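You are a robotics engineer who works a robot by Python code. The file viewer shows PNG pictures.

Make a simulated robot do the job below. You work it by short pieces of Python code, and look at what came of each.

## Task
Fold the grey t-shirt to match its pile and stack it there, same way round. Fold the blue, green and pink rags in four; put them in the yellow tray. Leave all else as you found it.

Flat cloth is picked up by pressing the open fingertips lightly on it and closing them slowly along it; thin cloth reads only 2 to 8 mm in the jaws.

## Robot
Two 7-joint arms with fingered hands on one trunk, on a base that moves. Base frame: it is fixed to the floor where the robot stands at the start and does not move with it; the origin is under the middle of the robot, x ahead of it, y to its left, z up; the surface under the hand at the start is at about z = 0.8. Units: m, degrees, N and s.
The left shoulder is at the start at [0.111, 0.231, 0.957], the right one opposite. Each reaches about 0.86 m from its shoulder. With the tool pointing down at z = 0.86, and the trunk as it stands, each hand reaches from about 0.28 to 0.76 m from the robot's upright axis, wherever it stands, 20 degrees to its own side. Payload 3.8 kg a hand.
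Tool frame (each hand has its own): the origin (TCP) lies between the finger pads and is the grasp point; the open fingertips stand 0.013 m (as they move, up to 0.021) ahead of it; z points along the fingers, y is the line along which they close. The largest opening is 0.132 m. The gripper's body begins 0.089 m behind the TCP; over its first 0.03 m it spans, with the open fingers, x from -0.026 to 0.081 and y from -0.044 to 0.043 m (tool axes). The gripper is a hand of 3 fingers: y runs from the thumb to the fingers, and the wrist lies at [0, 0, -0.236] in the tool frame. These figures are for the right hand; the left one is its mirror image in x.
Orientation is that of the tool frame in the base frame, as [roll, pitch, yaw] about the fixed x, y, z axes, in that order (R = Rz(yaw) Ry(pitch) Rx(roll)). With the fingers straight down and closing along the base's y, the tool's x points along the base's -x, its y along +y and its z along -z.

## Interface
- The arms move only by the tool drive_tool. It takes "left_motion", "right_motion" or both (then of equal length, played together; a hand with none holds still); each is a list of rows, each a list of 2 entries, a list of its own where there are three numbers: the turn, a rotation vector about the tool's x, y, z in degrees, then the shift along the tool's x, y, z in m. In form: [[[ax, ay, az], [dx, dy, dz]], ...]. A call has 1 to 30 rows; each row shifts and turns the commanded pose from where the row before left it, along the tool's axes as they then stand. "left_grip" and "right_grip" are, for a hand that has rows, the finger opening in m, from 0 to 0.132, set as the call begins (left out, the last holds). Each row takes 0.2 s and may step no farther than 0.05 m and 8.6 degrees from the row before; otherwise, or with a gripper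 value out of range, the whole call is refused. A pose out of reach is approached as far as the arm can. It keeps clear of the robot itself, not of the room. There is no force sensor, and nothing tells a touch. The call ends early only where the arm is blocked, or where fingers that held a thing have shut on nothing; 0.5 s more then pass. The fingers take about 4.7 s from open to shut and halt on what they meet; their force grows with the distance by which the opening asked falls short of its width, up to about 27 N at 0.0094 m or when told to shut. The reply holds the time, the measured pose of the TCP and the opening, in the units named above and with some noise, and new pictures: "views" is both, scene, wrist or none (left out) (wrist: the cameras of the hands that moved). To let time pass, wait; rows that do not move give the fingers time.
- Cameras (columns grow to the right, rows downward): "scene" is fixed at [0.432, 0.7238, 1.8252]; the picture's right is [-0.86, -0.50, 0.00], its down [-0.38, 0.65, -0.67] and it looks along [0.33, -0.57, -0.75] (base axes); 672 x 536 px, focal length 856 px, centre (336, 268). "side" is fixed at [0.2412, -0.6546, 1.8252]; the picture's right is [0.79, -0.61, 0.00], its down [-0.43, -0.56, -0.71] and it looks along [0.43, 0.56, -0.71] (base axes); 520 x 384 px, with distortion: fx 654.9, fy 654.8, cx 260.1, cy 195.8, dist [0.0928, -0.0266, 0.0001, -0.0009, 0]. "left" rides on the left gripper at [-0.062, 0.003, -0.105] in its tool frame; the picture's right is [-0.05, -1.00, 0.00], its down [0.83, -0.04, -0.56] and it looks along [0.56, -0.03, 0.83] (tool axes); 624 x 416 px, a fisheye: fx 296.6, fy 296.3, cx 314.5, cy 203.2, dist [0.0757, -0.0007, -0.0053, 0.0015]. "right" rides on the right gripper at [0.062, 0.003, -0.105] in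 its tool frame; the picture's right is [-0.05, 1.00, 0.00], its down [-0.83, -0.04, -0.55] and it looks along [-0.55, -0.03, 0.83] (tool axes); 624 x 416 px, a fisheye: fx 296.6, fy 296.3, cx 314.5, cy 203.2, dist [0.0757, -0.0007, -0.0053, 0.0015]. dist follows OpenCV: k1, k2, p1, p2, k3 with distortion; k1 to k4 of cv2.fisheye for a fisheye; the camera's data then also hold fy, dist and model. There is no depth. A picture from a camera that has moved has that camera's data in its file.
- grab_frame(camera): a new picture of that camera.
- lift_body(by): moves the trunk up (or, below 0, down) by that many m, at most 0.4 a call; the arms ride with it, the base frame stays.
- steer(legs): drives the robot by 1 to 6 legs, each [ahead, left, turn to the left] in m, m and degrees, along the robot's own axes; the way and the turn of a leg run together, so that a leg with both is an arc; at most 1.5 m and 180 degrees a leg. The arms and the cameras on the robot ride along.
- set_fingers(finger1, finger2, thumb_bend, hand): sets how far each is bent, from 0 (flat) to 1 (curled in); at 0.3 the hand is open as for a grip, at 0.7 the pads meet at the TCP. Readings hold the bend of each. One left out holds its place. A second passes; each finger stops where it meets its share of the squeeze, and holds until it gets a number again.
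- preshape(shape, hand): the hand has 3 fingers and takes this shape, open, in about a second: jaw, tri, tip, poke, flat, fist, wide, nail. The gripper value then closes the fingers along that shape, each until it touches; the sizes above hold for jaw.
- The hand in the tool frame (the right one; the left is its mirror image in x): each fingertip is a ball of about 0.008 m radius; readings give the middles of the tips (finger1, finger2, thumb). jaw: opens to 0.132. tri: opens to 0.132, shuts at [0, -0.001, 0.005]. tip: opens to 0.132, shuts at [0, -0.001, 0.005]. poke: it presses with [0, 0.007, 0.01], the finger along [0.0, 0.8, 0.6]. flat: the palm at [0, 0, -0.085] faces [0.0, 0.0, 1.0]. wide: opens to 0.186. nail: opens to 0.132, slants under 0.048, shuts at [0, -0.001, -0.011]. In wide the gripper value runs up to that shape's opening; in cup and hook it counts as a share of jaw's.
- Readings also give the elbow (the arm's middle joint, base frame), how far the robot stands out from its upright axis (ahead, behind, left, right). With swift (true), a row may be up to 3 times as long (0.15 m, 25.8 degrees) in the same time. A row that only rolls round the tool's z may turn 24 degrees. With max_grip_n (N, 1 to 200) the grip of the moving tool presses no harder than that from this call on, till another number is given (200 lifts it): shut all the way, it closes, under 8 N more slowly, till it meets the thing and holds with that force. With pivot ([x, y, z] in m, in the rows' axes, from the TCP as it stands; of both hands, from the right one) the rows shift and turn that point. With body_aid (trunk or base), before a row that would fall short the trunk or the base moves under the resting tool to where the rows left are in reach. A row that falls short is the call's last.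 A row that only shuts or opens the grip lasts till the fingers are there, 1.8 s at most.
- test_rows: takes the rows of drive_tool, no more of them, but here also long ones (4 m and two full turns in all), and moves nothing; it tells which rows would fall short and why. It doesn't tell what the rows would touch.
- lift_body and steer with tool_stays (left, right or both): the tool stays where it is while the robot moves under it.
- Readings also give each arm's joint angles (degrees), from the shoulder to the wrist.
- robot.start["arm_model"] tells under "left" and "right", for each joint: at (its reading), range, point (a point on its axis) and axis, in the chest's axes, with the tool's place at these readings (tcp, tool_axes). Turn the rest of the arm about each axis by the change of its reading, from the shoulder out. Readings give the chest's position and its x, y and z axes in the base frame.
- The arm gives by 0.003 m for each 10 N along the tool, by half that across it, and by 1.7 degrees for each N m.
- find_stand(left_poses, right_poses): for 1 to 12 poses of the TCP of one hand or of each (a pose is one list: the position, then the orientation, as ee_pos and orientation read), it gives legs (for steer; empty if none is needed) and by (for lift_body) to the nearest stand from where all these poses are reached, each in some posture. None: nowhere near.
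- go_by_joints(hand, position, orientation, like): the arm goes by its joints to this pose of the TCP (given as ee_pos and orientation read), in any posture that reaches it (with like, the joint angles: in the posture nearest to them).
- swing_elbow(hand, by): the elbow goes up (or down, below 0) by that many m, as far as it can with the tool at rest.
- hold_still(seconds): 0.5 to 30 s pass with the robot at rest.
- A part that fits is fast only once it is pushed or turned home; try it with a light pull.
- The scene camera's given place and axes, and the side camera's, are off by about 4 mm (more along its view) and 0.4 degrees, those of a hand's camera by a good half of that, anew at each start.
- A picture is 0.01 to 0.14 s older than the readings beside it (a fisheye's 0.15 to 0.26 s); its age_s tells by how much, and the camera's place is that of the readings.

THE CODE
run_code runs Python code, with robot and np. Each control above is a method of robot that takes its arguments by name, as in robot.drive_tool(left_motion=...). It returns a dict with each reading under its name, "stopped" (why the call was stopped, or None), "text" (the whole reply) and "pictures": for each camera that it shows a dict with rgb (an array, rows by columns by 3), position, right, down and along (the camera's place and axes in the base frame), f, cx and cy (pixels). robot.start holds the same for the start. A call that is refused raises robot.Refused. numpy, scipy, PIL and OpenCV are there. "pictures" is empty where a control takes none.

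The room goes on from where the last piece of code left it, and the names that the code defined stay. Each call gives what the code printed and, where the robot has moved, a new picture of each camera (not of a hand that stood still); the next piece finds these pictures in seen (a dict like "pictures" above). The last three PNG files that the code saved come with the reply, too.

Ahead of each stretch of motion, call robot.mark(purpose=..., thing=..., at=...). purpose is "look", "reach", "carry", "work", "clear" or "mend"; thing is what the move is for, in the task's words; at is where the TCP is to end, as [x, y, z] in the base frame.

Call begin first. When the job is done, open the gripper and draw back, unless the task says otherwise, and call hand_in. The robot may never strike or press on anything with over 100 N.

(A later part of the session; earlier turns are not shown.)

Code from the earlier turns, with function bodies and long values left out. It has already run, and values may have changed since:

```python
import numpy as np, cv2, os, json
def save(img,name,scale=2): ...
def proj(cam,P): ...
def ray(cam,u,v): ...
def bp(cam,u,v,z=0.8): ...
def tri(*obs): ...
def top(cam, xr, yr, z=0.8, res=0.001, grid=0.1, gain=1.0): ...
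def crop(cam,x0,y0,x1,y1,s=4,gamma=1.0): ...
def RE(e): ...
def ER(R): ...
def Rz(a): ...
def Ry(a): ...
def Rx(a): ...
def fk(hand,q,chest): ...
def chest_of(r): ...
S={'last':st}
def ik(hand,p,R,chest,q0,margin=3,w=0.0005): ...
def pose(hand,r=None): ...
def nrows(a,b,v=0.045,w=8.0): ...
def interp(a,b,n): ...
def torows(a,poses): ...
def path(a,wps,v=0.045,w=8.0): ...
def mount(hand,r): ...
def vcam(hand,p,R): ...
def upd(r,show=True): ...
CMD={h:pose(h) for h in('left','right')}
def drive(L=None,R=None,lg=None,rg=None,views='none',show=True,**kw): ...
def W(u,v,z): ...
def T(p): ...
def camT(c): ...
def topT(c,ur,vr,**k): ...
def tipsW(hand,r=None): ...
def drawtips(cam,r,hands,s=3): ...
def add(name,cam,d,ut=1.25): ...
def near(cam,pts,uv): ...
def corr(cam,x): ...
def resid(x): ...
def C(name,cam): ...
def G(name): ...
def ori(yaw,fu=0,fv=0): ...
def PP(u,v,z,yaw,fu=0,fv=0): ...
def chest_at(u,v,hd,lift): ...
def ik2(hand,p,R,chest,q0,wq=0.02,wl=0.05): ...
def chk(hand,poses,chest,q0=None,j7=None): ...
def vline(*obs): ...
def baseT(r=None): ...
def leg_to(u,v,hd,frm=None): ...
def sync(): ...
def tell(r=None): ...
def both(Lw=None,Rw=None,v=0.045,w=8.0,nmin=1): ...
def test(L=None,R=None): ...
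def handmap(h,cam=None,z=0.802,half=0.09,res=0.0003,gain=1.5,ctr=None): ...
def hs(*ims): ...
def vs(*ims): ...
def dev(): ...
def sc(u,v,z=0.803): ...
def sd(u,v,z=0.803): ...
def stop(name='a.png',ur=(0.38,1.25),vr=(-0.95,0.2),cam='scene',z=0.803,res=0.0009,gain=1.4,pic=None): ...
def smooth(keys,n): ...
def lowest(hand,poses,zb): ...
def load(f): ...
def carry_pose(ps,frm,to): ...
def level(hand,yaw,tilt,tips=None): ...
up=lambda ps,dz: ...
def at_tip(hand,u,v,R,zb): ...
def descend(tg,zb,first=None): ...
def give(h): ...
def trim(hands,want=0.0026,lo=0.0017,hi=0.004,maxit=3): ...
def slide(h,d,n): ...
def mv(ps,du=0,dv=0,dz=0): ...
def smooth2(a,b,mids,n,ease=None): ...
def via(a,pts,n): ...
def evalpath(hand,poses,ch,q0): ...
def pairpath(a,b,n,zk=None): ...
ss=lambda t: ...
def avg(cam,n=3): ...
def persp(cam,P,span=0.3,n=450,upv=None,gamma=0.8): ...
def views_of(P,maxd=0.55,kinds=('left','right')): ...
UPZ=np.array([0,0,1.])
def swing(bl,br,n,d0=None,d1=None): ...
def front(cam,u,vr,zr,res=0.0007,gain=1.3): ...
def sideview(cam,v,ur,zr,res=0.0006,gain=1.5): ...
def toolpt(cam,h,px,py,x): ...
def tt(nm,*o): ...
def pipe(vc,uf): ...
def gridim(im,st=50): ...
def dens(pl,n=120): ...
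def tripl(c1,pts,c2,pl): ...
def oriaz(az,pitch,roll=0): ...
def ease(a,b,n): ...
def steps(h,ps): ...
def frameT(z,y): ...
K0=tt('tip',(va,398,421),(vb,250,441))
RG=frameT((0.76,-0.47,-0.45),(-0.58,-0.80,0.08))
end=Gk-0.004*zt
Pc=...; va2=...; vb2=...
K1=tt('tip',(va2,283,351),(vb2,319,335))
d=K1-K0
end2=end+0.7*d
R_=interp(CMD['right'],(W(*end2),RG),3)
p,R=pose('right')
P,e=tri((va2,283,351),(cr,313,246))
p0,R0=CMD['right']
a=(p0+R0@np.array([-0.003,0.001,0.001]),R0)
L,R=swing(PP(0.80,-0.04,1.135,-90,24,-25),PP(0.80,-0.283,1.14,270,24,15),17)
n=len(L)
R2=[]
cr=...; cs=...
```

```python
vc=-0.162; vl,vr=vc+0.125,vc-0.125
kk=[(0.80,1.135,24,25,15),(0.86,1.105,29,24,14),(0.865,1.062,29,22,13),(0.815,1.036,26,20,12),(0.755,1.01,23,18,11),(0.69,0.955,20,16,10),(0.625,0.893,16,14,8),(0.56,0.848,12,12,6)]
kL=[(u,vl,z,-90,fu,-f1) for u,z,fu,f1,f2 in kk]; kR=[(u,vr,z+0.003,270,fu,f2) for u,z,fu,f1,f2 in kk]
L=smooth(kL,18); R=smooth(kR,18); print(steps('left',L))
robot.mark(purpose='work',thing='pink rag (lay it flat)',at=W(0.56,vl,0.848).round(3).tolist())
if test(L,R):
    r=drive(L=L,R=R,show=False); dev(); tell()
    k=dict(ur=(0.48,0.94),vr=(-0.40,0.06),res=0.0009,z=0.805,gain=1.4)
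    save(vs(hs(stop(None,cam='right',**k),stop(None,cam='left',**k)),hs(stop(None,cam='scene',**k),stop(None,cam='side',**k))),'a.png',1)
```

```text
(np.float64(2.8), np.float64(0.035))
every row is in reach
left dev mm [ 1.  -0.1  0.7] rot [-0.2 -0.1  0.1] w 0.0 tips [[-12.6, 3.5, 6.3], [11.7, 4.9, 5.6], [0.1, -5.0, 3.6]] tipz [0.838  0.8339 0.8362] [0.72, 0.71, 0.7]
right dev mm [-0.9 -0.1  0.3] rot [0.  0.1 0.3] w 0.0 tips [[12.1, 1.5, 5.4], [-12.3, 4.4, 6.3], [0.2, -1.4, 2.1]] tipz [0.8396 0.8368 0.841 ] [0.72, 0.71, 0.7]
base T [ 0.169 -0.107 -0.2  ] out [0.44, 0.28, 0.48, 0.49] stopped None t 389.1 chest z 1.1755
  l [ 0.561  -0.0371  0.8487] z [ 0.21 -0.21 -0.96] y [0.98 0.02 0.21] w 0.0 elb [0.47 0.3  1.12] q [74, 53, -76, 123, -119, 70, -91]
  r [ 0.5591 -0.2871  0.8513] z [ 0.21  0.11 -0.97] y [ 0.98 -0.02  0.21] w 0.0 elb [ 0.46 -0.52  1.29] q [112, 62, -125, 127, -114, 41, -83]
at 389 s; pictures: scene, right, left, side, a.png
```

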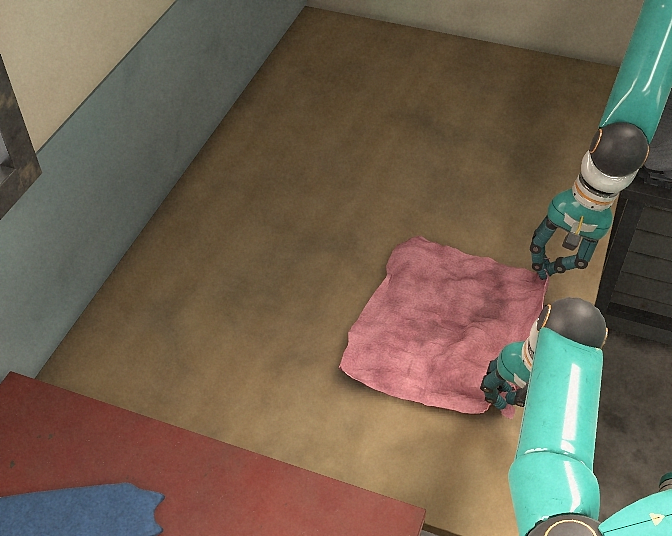

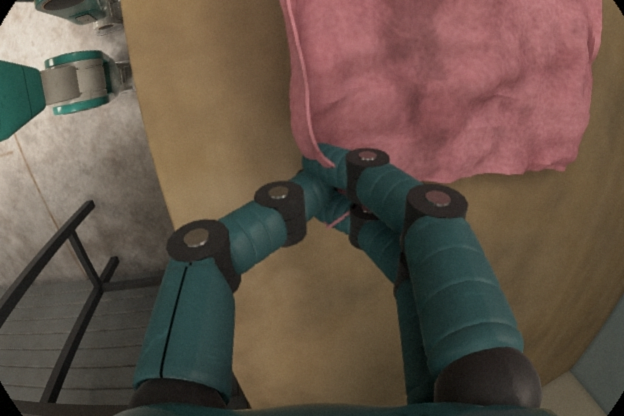

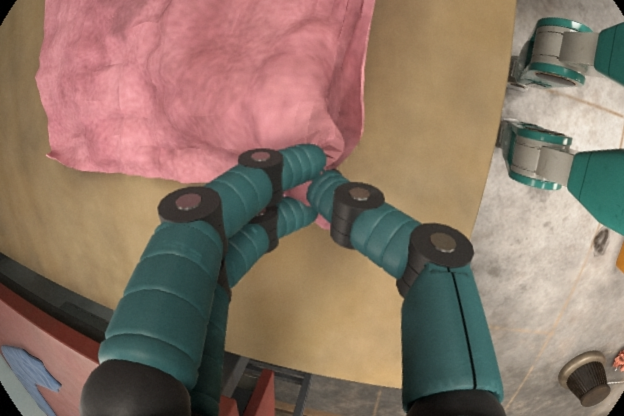

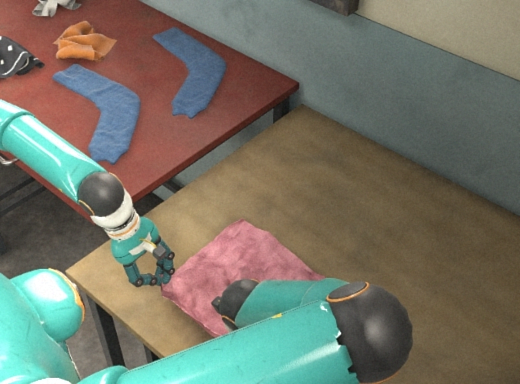

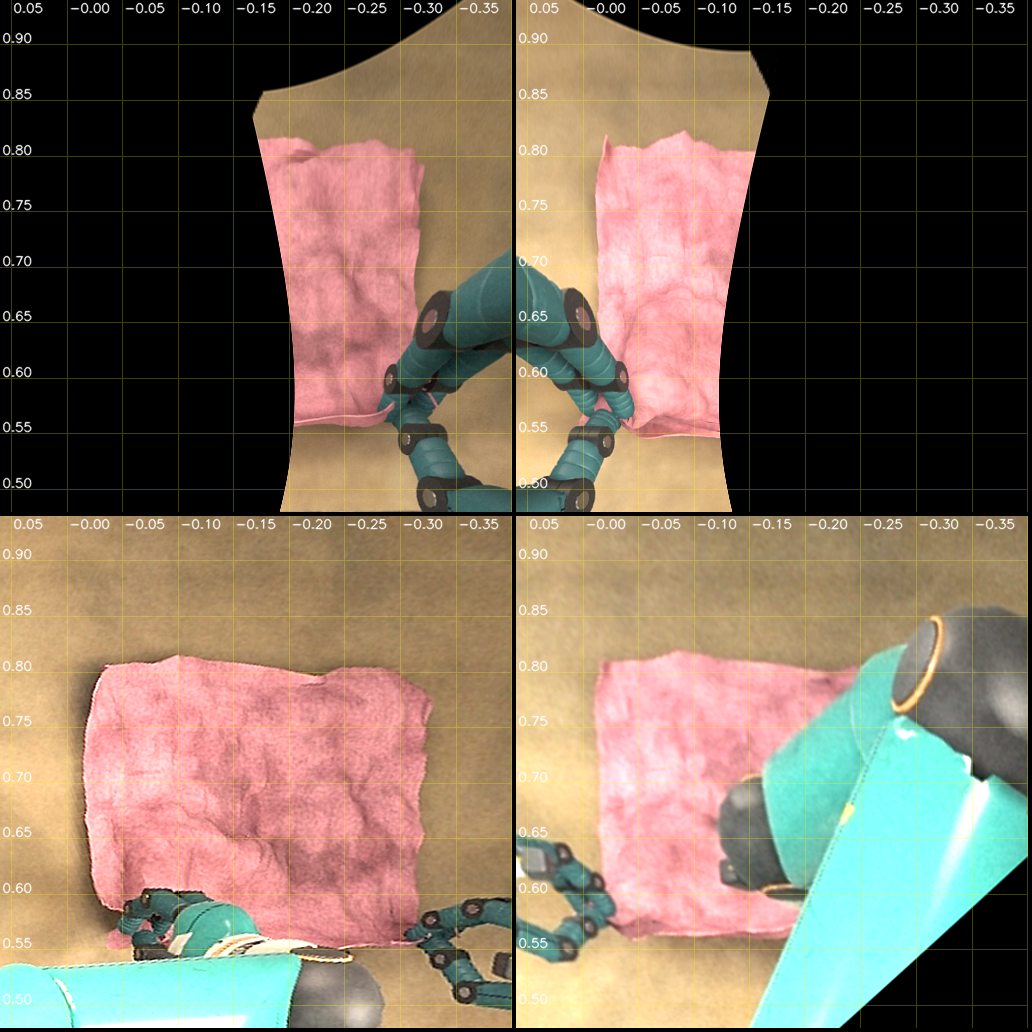

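```python
cs=avg('scene',6); cr=avg('right',3); cl=avg('left',3)
a=persp(cs,W(0.785,-0.30,0.81),0.12,480,UPZ,gamma=0.7)[0]; b=persp(cr,W(0.785,-0.30,0.81),0.12,480,UPZ,gamma=0.7)[0]
c_=persp(cs,W(0.79,-0.03,0.81),0.12,480,UPZ,gamma=0.7)[0]; d_=persp(cl,W(0.79,-0.03,0.81),0.12,480,UPZ,gamma=0.7)[0]
e_=persp(cs,W(0.57,-0.03,0.835),0.12,480,UPZ,gamma=0.8)[0]; f_=persp(avg('side',3),W(0.57,-0.05,0.835),0.14,480,UPZ,gamma=0.8)[0]
save(vs(hs(a,b,e_),hs(c_,d_,f_)),'a.png',1)
```

```text
at 390 s; pictures: a.png
```

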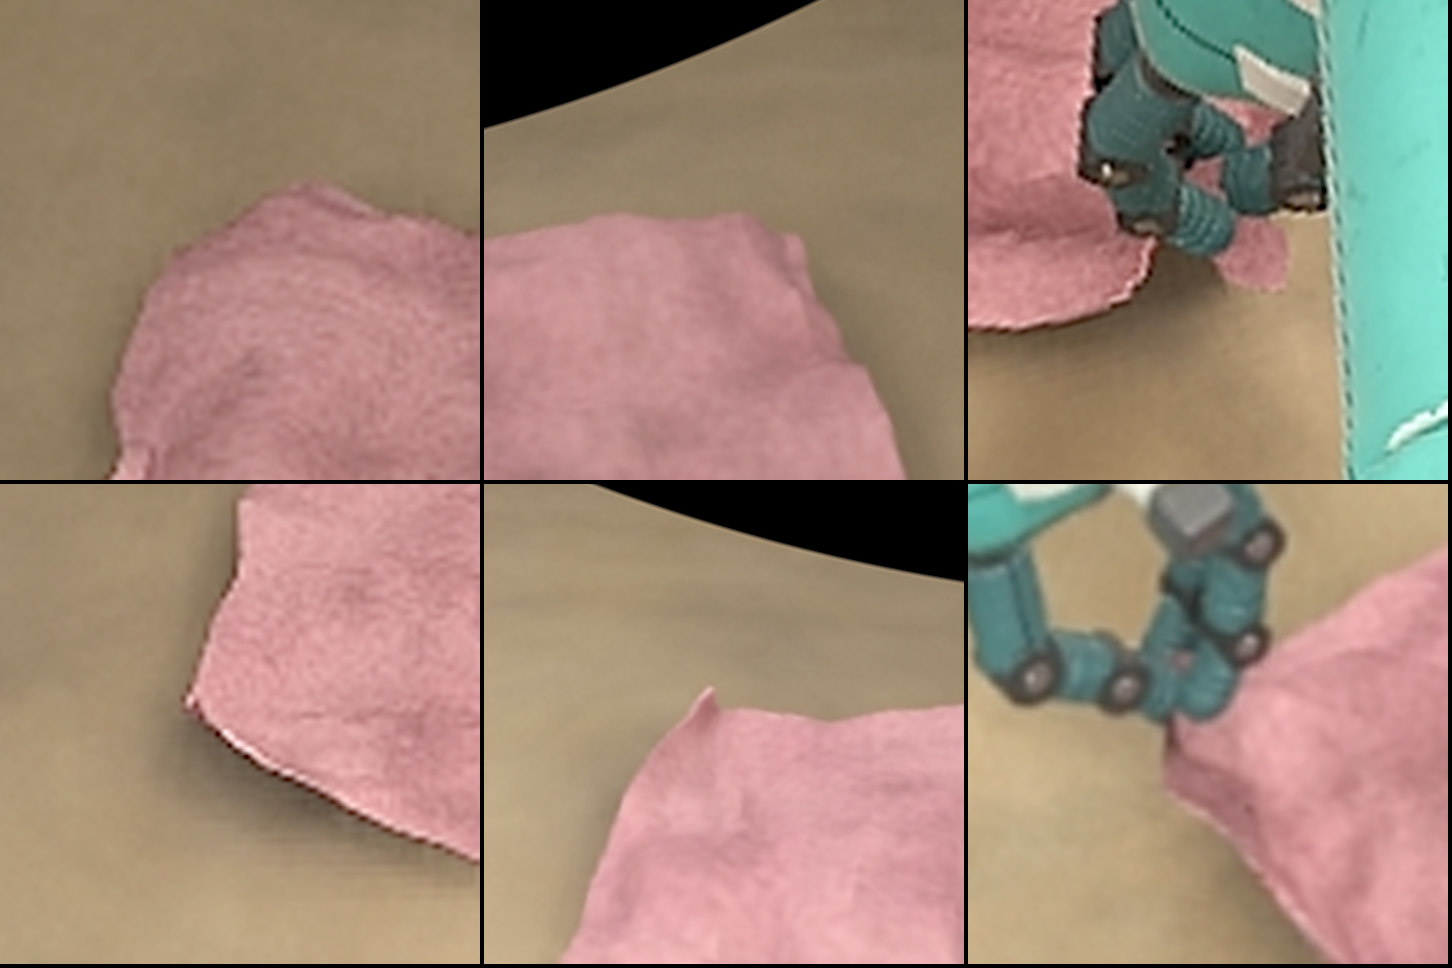

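```python
robot.mark(purpose='work',thing='pink rag (first fold)',at=W(0.75,-0.048,0.835).round(3).tolist())
kL=[(0.56,vl,0.848,-90,12,-12),(0.595,-0.04,0.882,-90,6,-12),(0.648,-0.043,0.895,-91,0,-12),(0.705,-0.046,0.876,-91,-6,-12),(0.745,-0.048,0.843,-91,-8,-12)]
kR=[(0.56,vr,0.851,270,12,6),(0.595,-0.291,0.885,270,8,6),(0.648,-0.295,0.898,269,4,6),(0.705,-0.298,0.879,269,2,6),(0.748,-0.300,0.845,269,2,6)]
L=smooth(kL,14); R=smooth(kR,14)
if test(L,R): r=drive(L=L,R=R,show=False); dev()
k=dict(ur=(0.58,0.90),vr=(-0.38,0.05),res=0.0007,z=0.808,gain=1.3)
cs=avg('scene',3); cr=avg('right',2)
save(sideview(cs,-0.02,(0.62,0.86),(0.78,0.90),res=0.0003,gain=1.3),'b.png',1)
save(vs(hs(stop(None,cam='right',**k),stop(None,cam='left',**k)),hs(stop(None,cam='scene',**k),stop(None,cam='side',**k))),'a.png',1)
```

```text
every row is in reach
left dev mm [0.7 0.3 1. ] rot [-0.1  0.1 -0.2] w 0.0 tips [[-12.6, 3.5, 6.3], [11.7, 4.9, 5.6], [0.4, -5.1, 2.9]] tipz [0.832  0.8275 0.8338] [0.72, 0.71, 0.7]
right dev mm [-0.2 -0.4 -0.8] rot [0.2 0.2 0.1] w 0.0 tips [[11.9, 3.6, 5.4], [-12.3, 4.4, 6.3], [0.3, -0.8, 1.7]] tipz [0.8322 0.8287 0.8345] [0.72, 0.71, 0.7]
at 394 s; pictures: scene, right, left, side, b.png, a.png
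```

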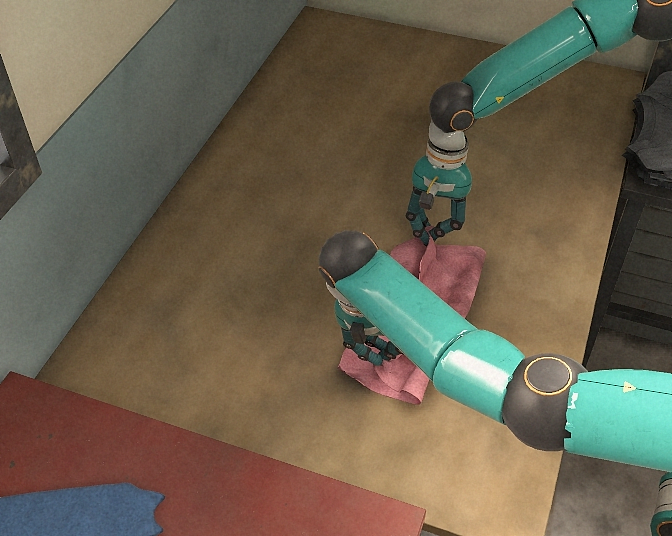

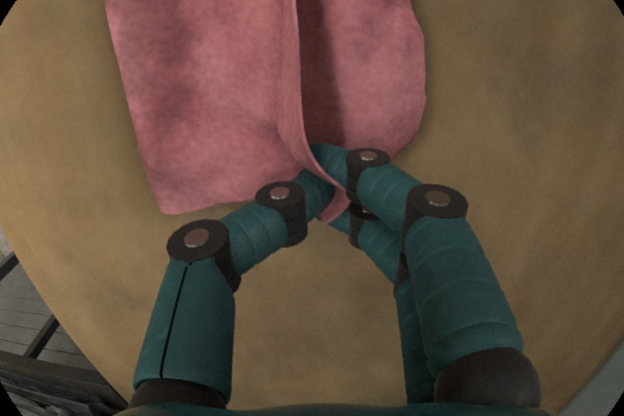

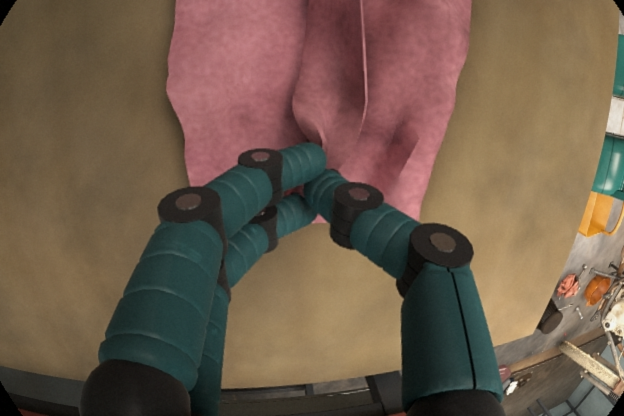

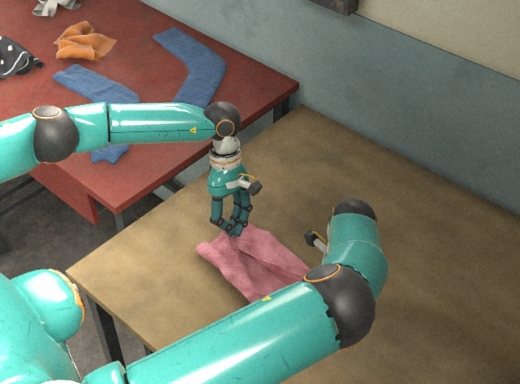

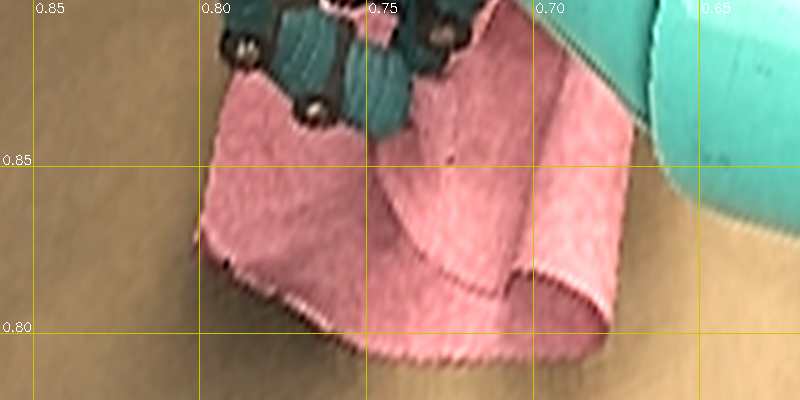

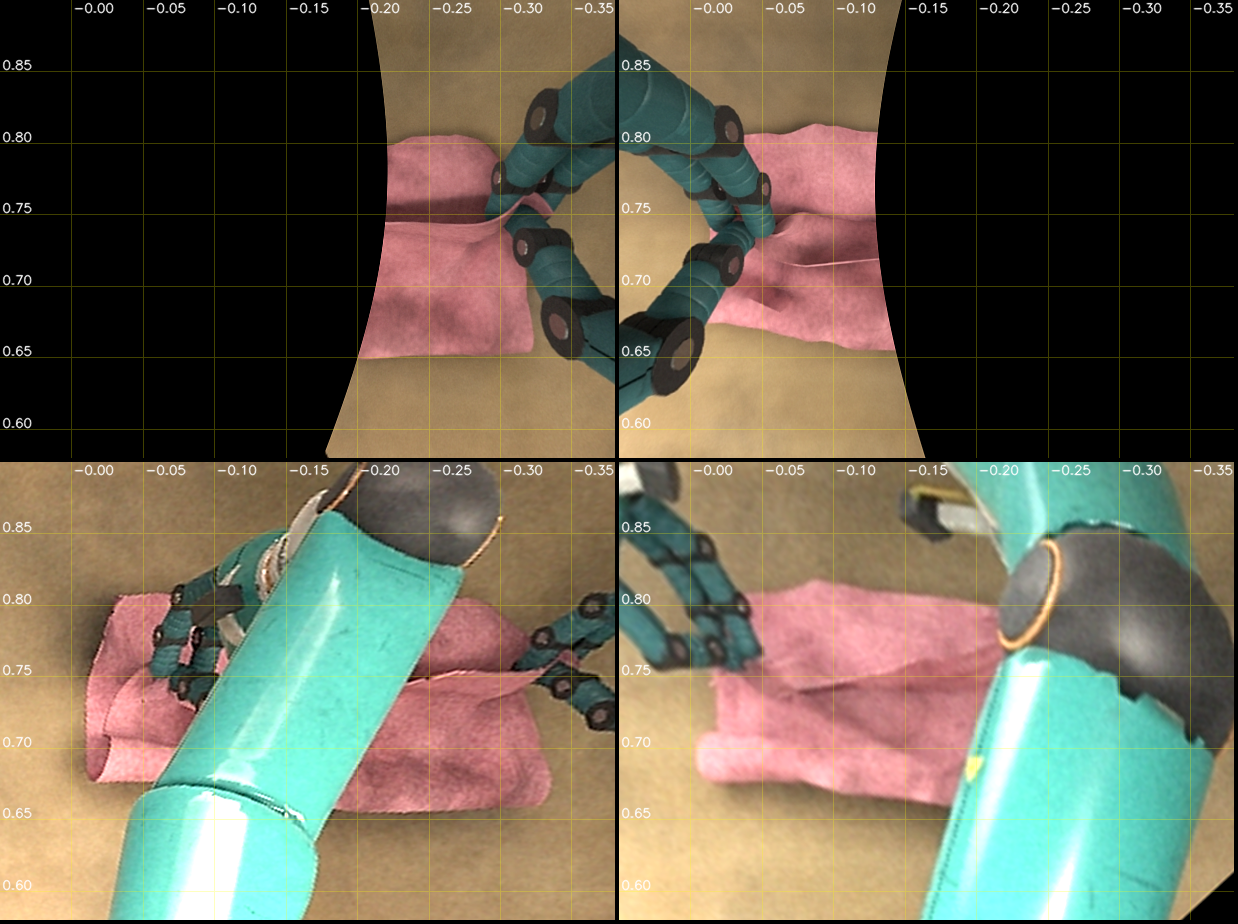

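```python
L=[PP(0.752,-0.047,0.836,-91,-7,-10),PP(0.757,-0.046,0.830,-91,-5,-8)]; R=[PP(0.755,-0.300,0.839,269,1,6),PP(0.760,-0.300,0.833,269,0,6)]
drive(L=L,R=R,show=False)
robot.mark(purpose='clear',thing='pink rag',at=W(0.85,-0.06,0.85).round(3).tolist())
r=drive(L=[CMD['left']],R=[CMD['right']],lg=0.04,rg=0.035,show=False); dev()
pl=robot.grab_frame(camera='left')['pictures']['left']; pr=robot.grab_frame(camera='right')['pictures']['right']
save(hs(handmap('left',pl,z=0.812,half=0.1,res=0.00035,gain=1.3),handmap('right',pr,z=0.816,half=0.1,res=0.00035,gain=1.5)),'a.png',1)
cs=avg('scene',3)
save(hs(sideview(cs,-0.02,(0.62,0.86),(0.78,0.90),res=0.0004,gain=1.3),persp(avg('side',3),W(0.74,-0.10,0.82),0.2,450)[0]),'b.png',1)
```

```text
left dev mm [1.4 0.1 0.6] rot [-0.1 -0.  -0.2] w 0.04 tips [[-12.2, 27.8, 4.7], [11.8, 27.5, 6.1], [-0.2, -28.7, 3.4]] tipz [0.8174 0.8126 0.8217] [0.58, 0.58, 0.58]
right dev mm [-0.4 -0.1 -0.5] rot [-0.   0.   0.2] w 0.036 tips [[11.0, 26.0, 5.0], [-12.6, 25.6, 4.7], [0.3, -27.5, 3.9]] tipz [0.8206 0.8185 0.8207] [0.59, 0.59, 0.59]
at 397 s; pictures: scene, right, left, side, a.png, b.png
```

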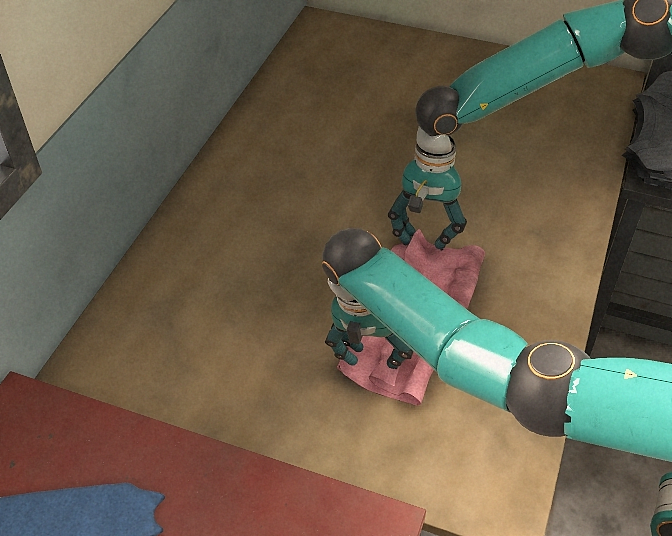

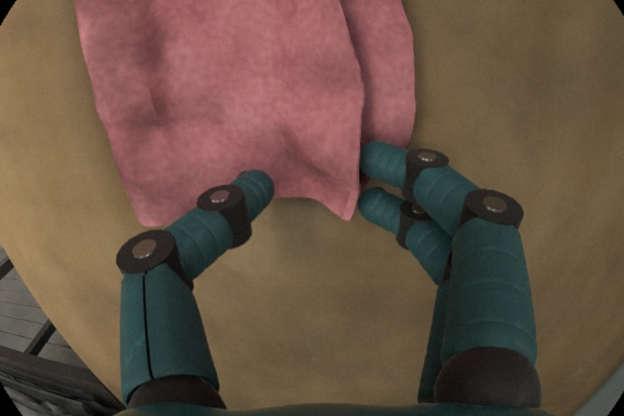

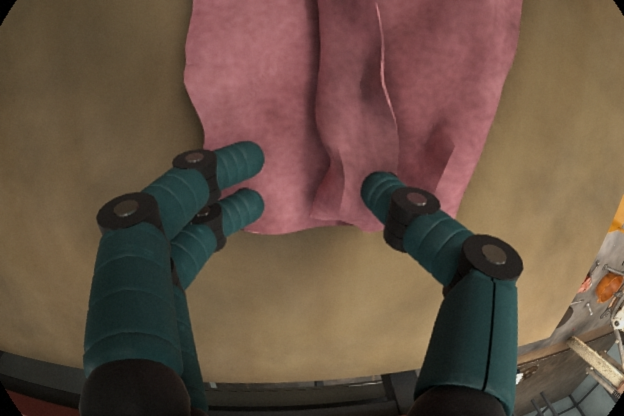

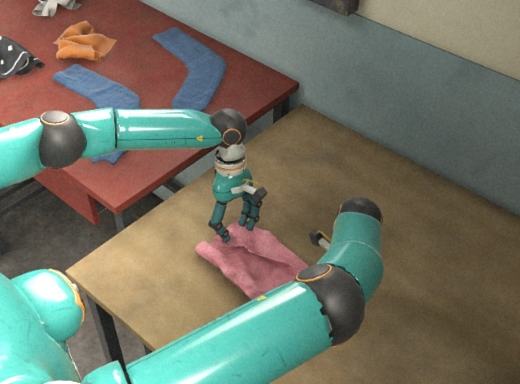

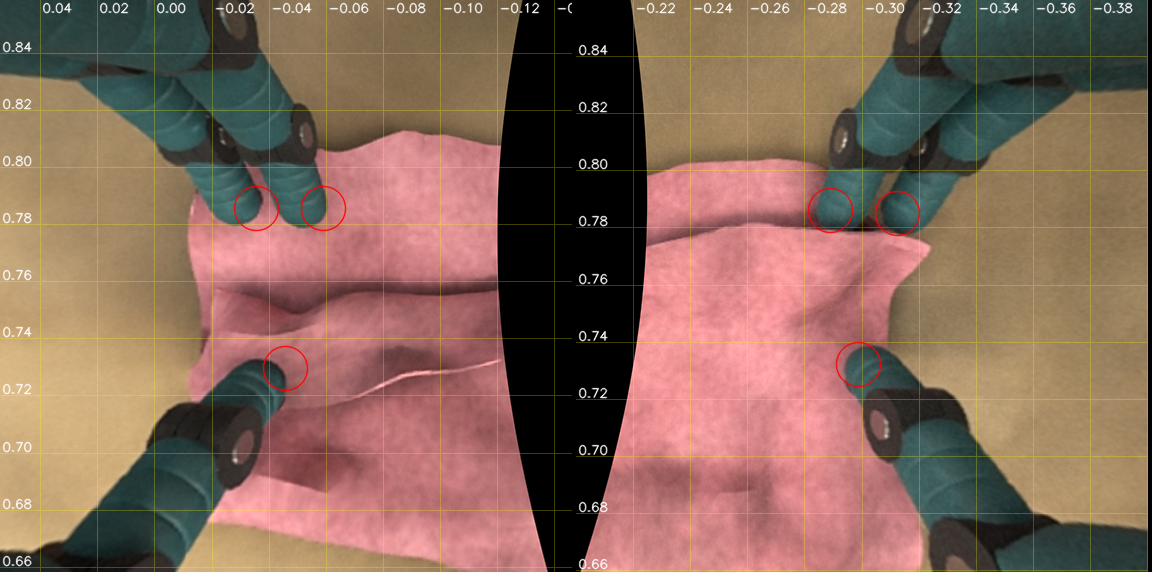

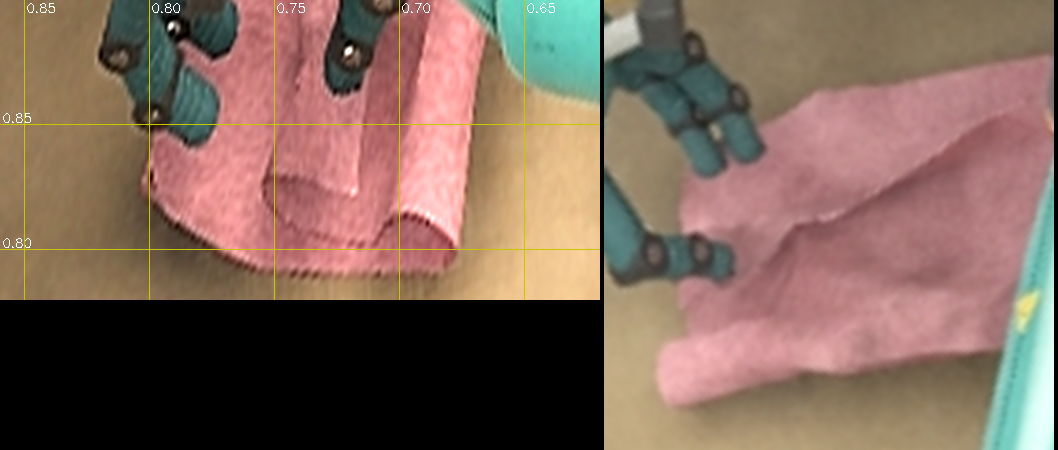

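```python
robot.mark(purpose='work',thing='pink rag (stroke the turned-back hem flat)',at=W(0.84,-0.05,0.835).round(3).tolist())
kL=[(0.757,-0.046,0.83,-91,-5,-8),(0.748,-0.056,0.85,-91,4,-8),(0.722,-0.082,0.85,-91,14,-8),(0.718,-0.088,0.83,-91,20,-8)]
L1=lowest('left',smooth(kL,6),[0.826,0.838,0.843,0.838,0.824,0.812])
R1=[CMD['right']]*6
if test(L=L1): drive(L=L1,show=False); dev()
cl=avg('left',2)
save(hs(crop(cl,170,0,520,280,2.2,0.8),persp(avg('side',3),W(0.74,-0.10,0.82),0.2,616)[0]),'a.png',1)
print([T(t).round(3) for t in tipsW('left')])
```

```text
every row is in reach
left dev mm [ 1.3 -0.3  0.9] rot [-0.   0.1  0.1] w 0.0398 tips [[-12.2, 27.8, 4.7], [11.8, 27.5, 6.1], [-0.2, -28.7, 3.4]] tipz [0.8327 0.8282 0.8129] [0.58, 0.58, 0.58]
right dev mm [-0.4  0.1 -0.3] rot [-0.   0.   0.1] w 0.036 tips [[11.0, 26.0, 5.0], [-12.4, 25.2, 5.1], [0.3, -27.5, 3.9]] tipz [0.8208 0.8183 0.8209] [0.59, 0.59, 0.59]
[array([ 0.747, -0.101,  0.841]), array([ 0.748, -0.077,  0.836]), array([ 0.694, -0.089,  0.821])]
at 398 s; pictures: scene, left, side, a.png
```

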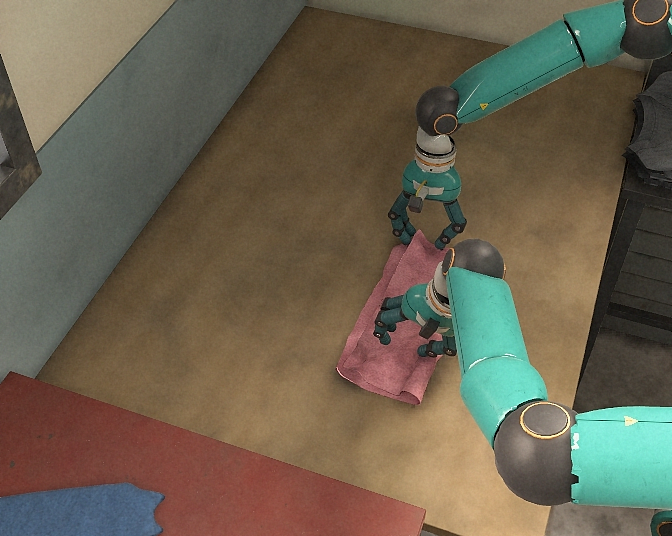

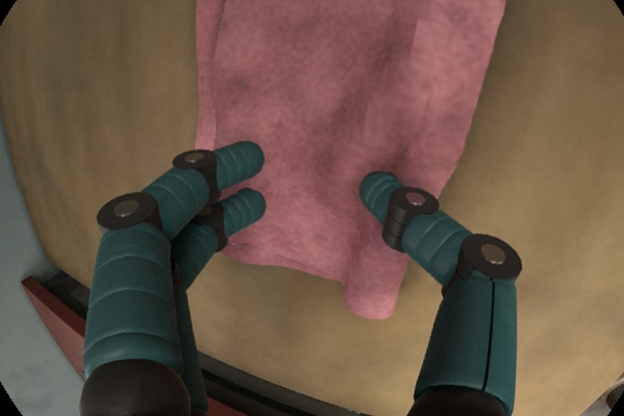

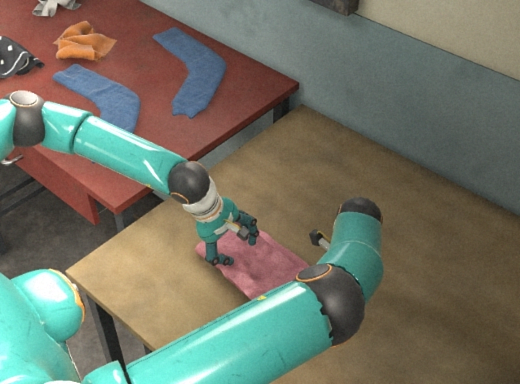

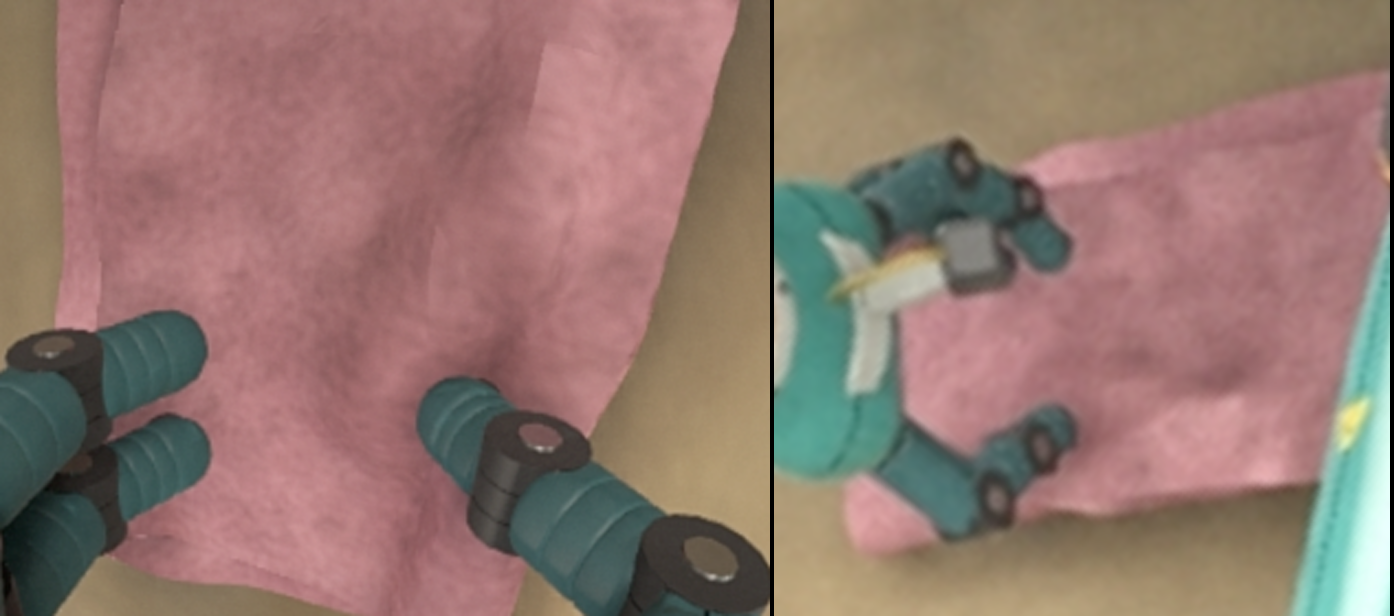

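```python
k=dict(ur=(0.62,0.86),vr=(-0.36,0.03),res=0.0006,z=0.81,gain=1.3)
save(vs(hs(stop(None,cam='right',**k),stop(None,cam='left',**k)),hs(stop(None,cam='scene',**k),stop(None,cam='side',**k))),'a.png',1)
save(sideview(avg('scene',3),-0.02,(0.62,0.86),(0.78,0.90),res=0.0003,gain=1.3),'b.png',1)
```

```text
at 398 s; pictures: a.png, b.png
```

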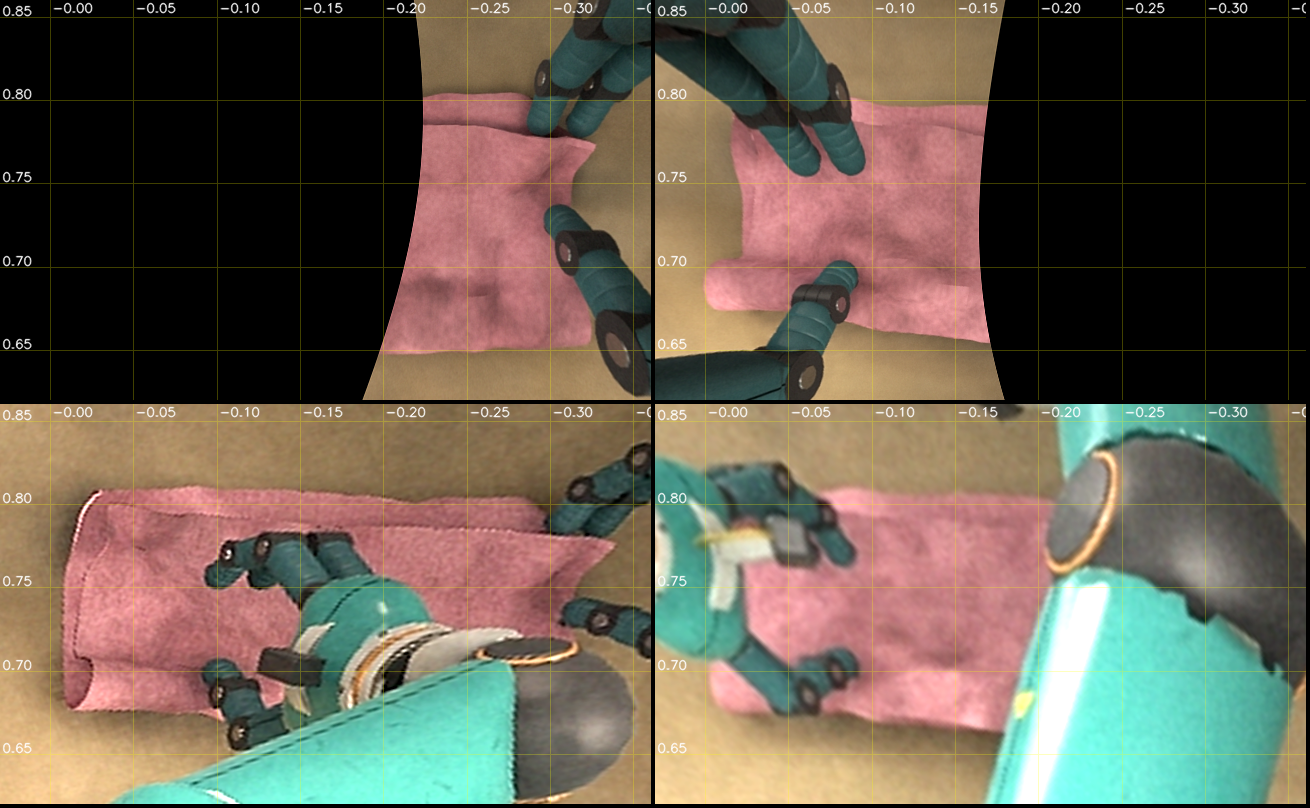

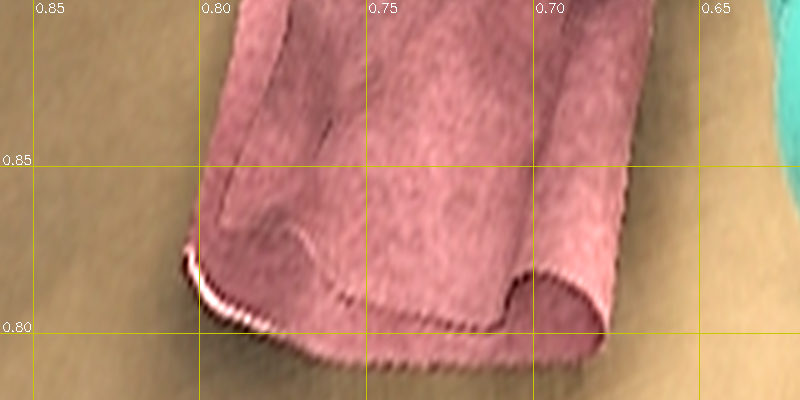

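```python
tell()
```

```text
base T [ 0.169 -0.107 -0.2  ] out [0.65, 0.28, 0.38, 0.41] stopped None t 398.3 chest z 1.175
  l [ 0.7193 -0.0883  0.8339] z [ 0.34 -0.14 -0.93] y [0.94 0.01 0.34] w 0.0398 elb [0.51 0.2  1.13] q [84, 36, -81, 87, -117, 63, -105]
  r [ 0.7596 -0.2999  0.8327] z [ 0.    0.1  -0.99] y [ 1.   -0.02 -0.  ] w 0.036 elb [ 0.51 -0.44  1.19] q [97, 41, -109, 59, -60, 60, -151]
at 398 s; pictures: none, as the robot has not moved
```

```python
a=stop(None,cam='scene',ur=(0.55,0.95),vr=(-0.42,0.08),res=0.0007)
b=stop(None,cam='side',ur=(0.55,0.95),vr=(-0.42,0.08),res=0.0007)
save(hs(a,b),'a.png',1)
save(hs(G('left')['rgb'],G('right')['rgb']),'b.png',1)
save(G('scene')['rgb'],'c.png',1)
```

```text
at 398 s; pictures: a.png, b.png, c.png
```

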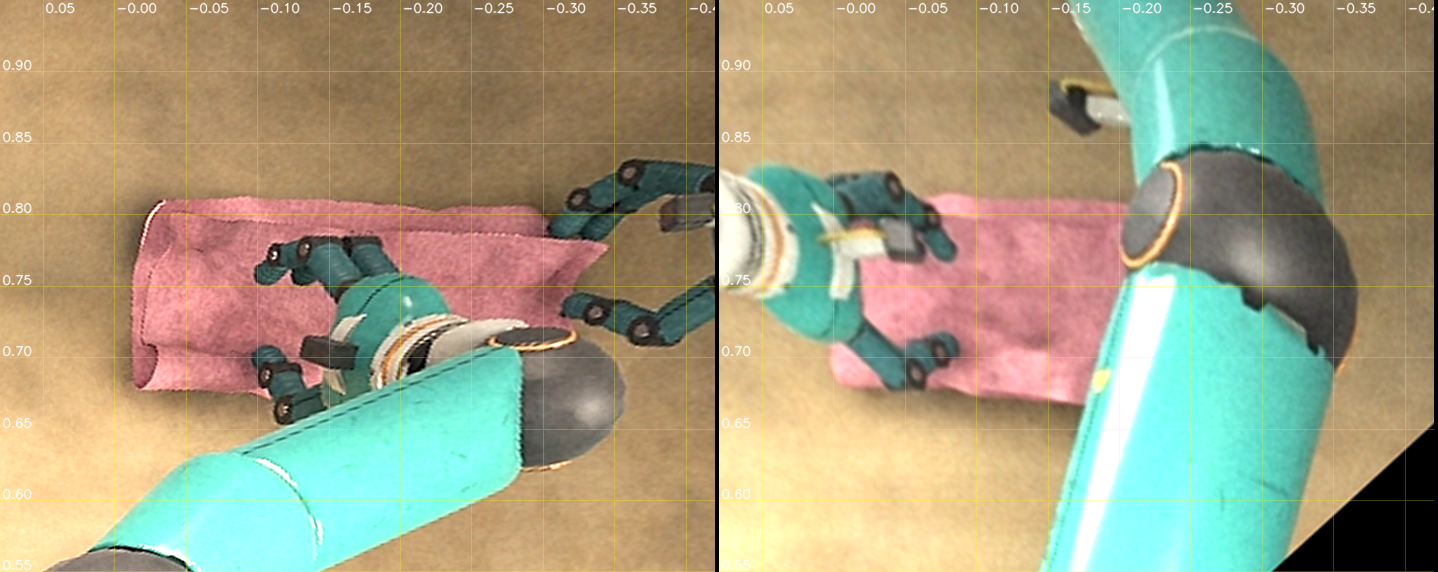

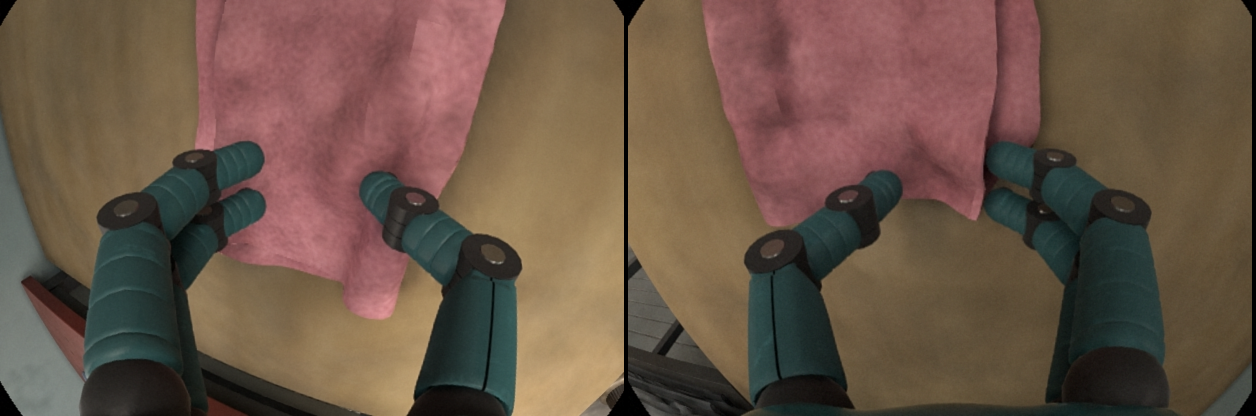

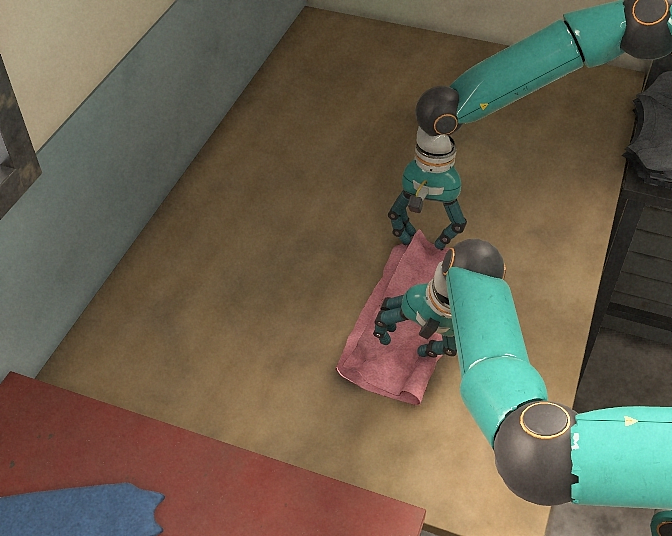

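```python
robot.mark(purpose='work',thing='pink rag',at=W(0.84,-0.088,0.835).tolist())
Ls=[PP(u,-0.088,0,-91,fu,-8) for u,fu in[(0.728,20),(0.742,19),(0.76,18),(0.78,17),(0.80,16),(0.82,15)]]
Ls=lowest('left',Ls,[0.812,0.811,0.810,0.810,0.810,0.812])
Rs=[PP(u,v,0,269,fu,6) for u,v,fu in[(0.765,-0.297,4),(0.772,-0.293,8),(0.783,-0.289,12),(0.797,-0.287,15),(0.812,-0.286,15),(0.828,-0.286,15)]]
Rs=lowest('right',Rs,[0.820,0.818,0.817,0.817,0.817,0.818])
Ls+= [mv(Ls[-1],0.012,0,0.012),mv(Ls[-1],0.015,0,0.04)]
Rs+= [mv(Rs[-1],0.012,0,0.012),mv(Rs[-1],0.015,0,0.04)]
print(steps('left',Ls),steps('right',Rs)); print([T(p[0]).round(3) for p in Ls]); print([T(p[0]).round(3) for p in Rs])
if test(Ls,Rs):
    r=drive(L=Ls,R=Rs,show=False); tell()
a=stop(None,cam='scene',ur=(0.55,0.95),vr=(-0.42,0.08),res=0.0007)
b=stop(None,cam='side',ur=(0.55,0.95),vr=(-0.42,0.08),res=0.0007)
save(hs(a,b),'a.png',1)
```

```text
(np.float64(1.0), np.float64(0.028)) (np.float64(4.0), np.float64(0.028))
[array([ 0.728, -0.088,  0.833]), array([ 0.742, -0.088,  0.832]), array([ 0.76 , -0.088,  0.83 ]), array([ 0.78 , -0.088,  0.83 ]), array([ 0.8  , -0.088,  0.829]), array([ 0.82 , -0.088,  0.831]), array([ 0.832, -0.088,  0.843]), array([ 0.835, -0.088,  0.871])]
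[array([ 0.765, -0.297,  0.834]), array([ 0.772, -0.293,  0.834]), array([ 0.783, -0.289,  0.834]), array([ 0.797, -0.287,  0.836]), array([ 0.812, -0.286,  0.836]), array([ 0.828, -0.286,  0.837]), array([ 0.84 , -0.286,  0.849]), array([ 0.843, -0.286,  0.877])]
every row is in reach
base T [ 0.169 -0.107 -0.2  ] out [0.72, 0.28, 0.31, 0.38] stopped None t 400.8 chest z 1.1751
  l [ 0.8358 -0.0883  0.8717] z [ 0.26 -0.14 -0.96] y [0.96 0.   0.26] w 0.0398 elb [0.52 0.1  1.14] q [91, 19, -74, 39, -97, 65, -142]
  r [ 0.8423 -0.2869  0.8766] z [ 0.26  0.11 -0.96] y [ 0.97 -0.03  0.25] w 0.036 elb [ 0.52 -0.42  1.2 ] q [100, 38, -108, 51, -64, 52, -151]
at 401 s; pictures: scene, right, left, side, a.png
```

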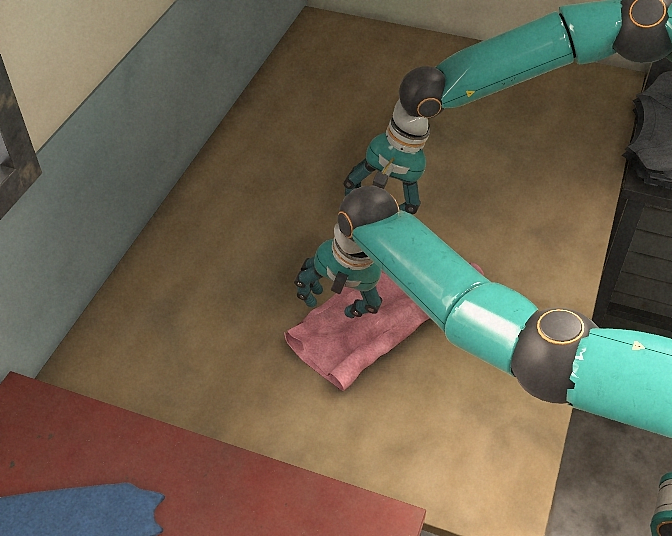

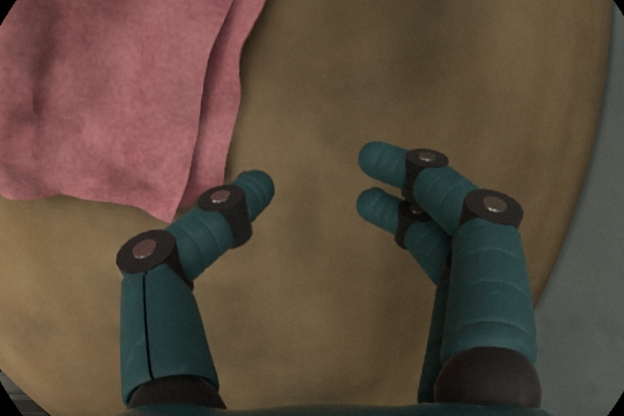

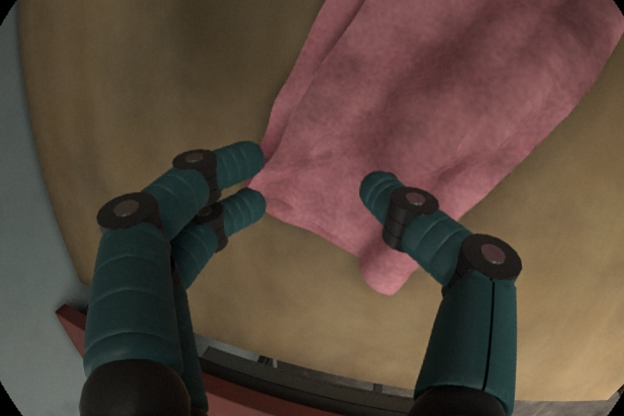

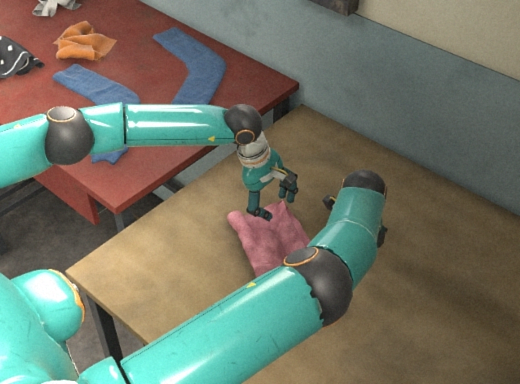

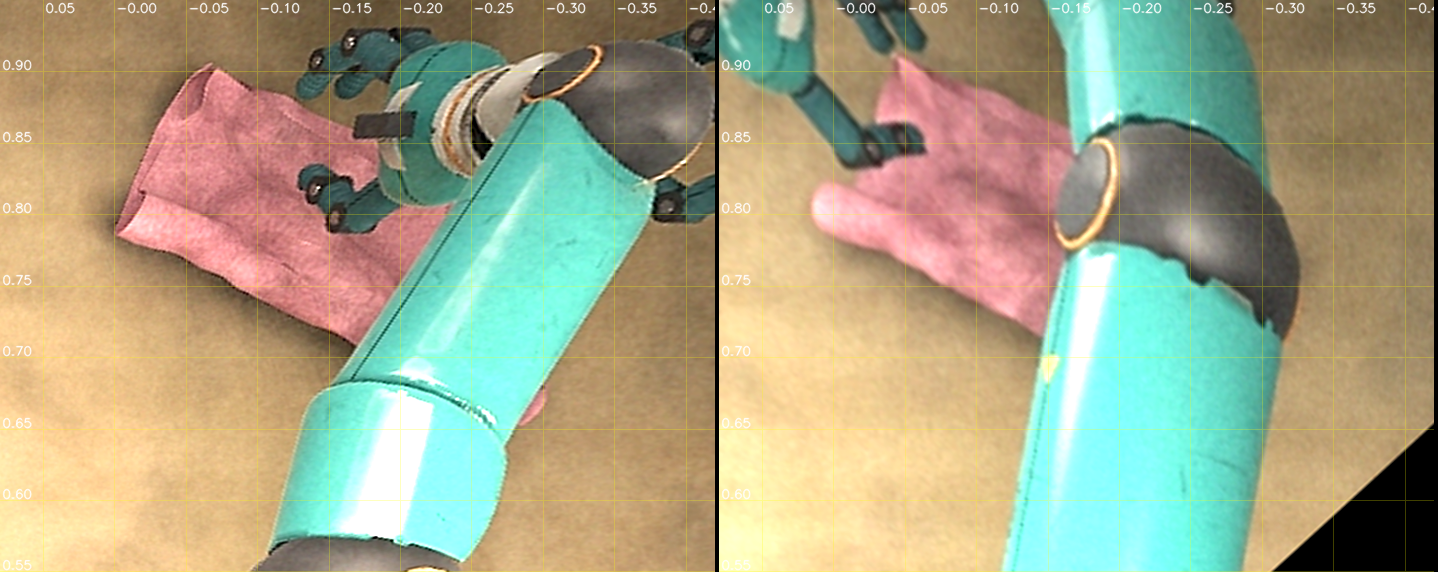

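```python
cl=avg('left');cr=avg('right')
a=topT(cl,(0.58,0.98),(-0.42,0.08),z=0.808,res=0.0007,gain=1.5,grid=0.05)
b=topT(cr,(0.58,0.98),(-0.42,0.08),z=0.808,res=0.0007,gain=1.5,grid=0.05)
save(hs(a,b),'a.png',1)
```

```text
at 401 s; pictures: a.png
```

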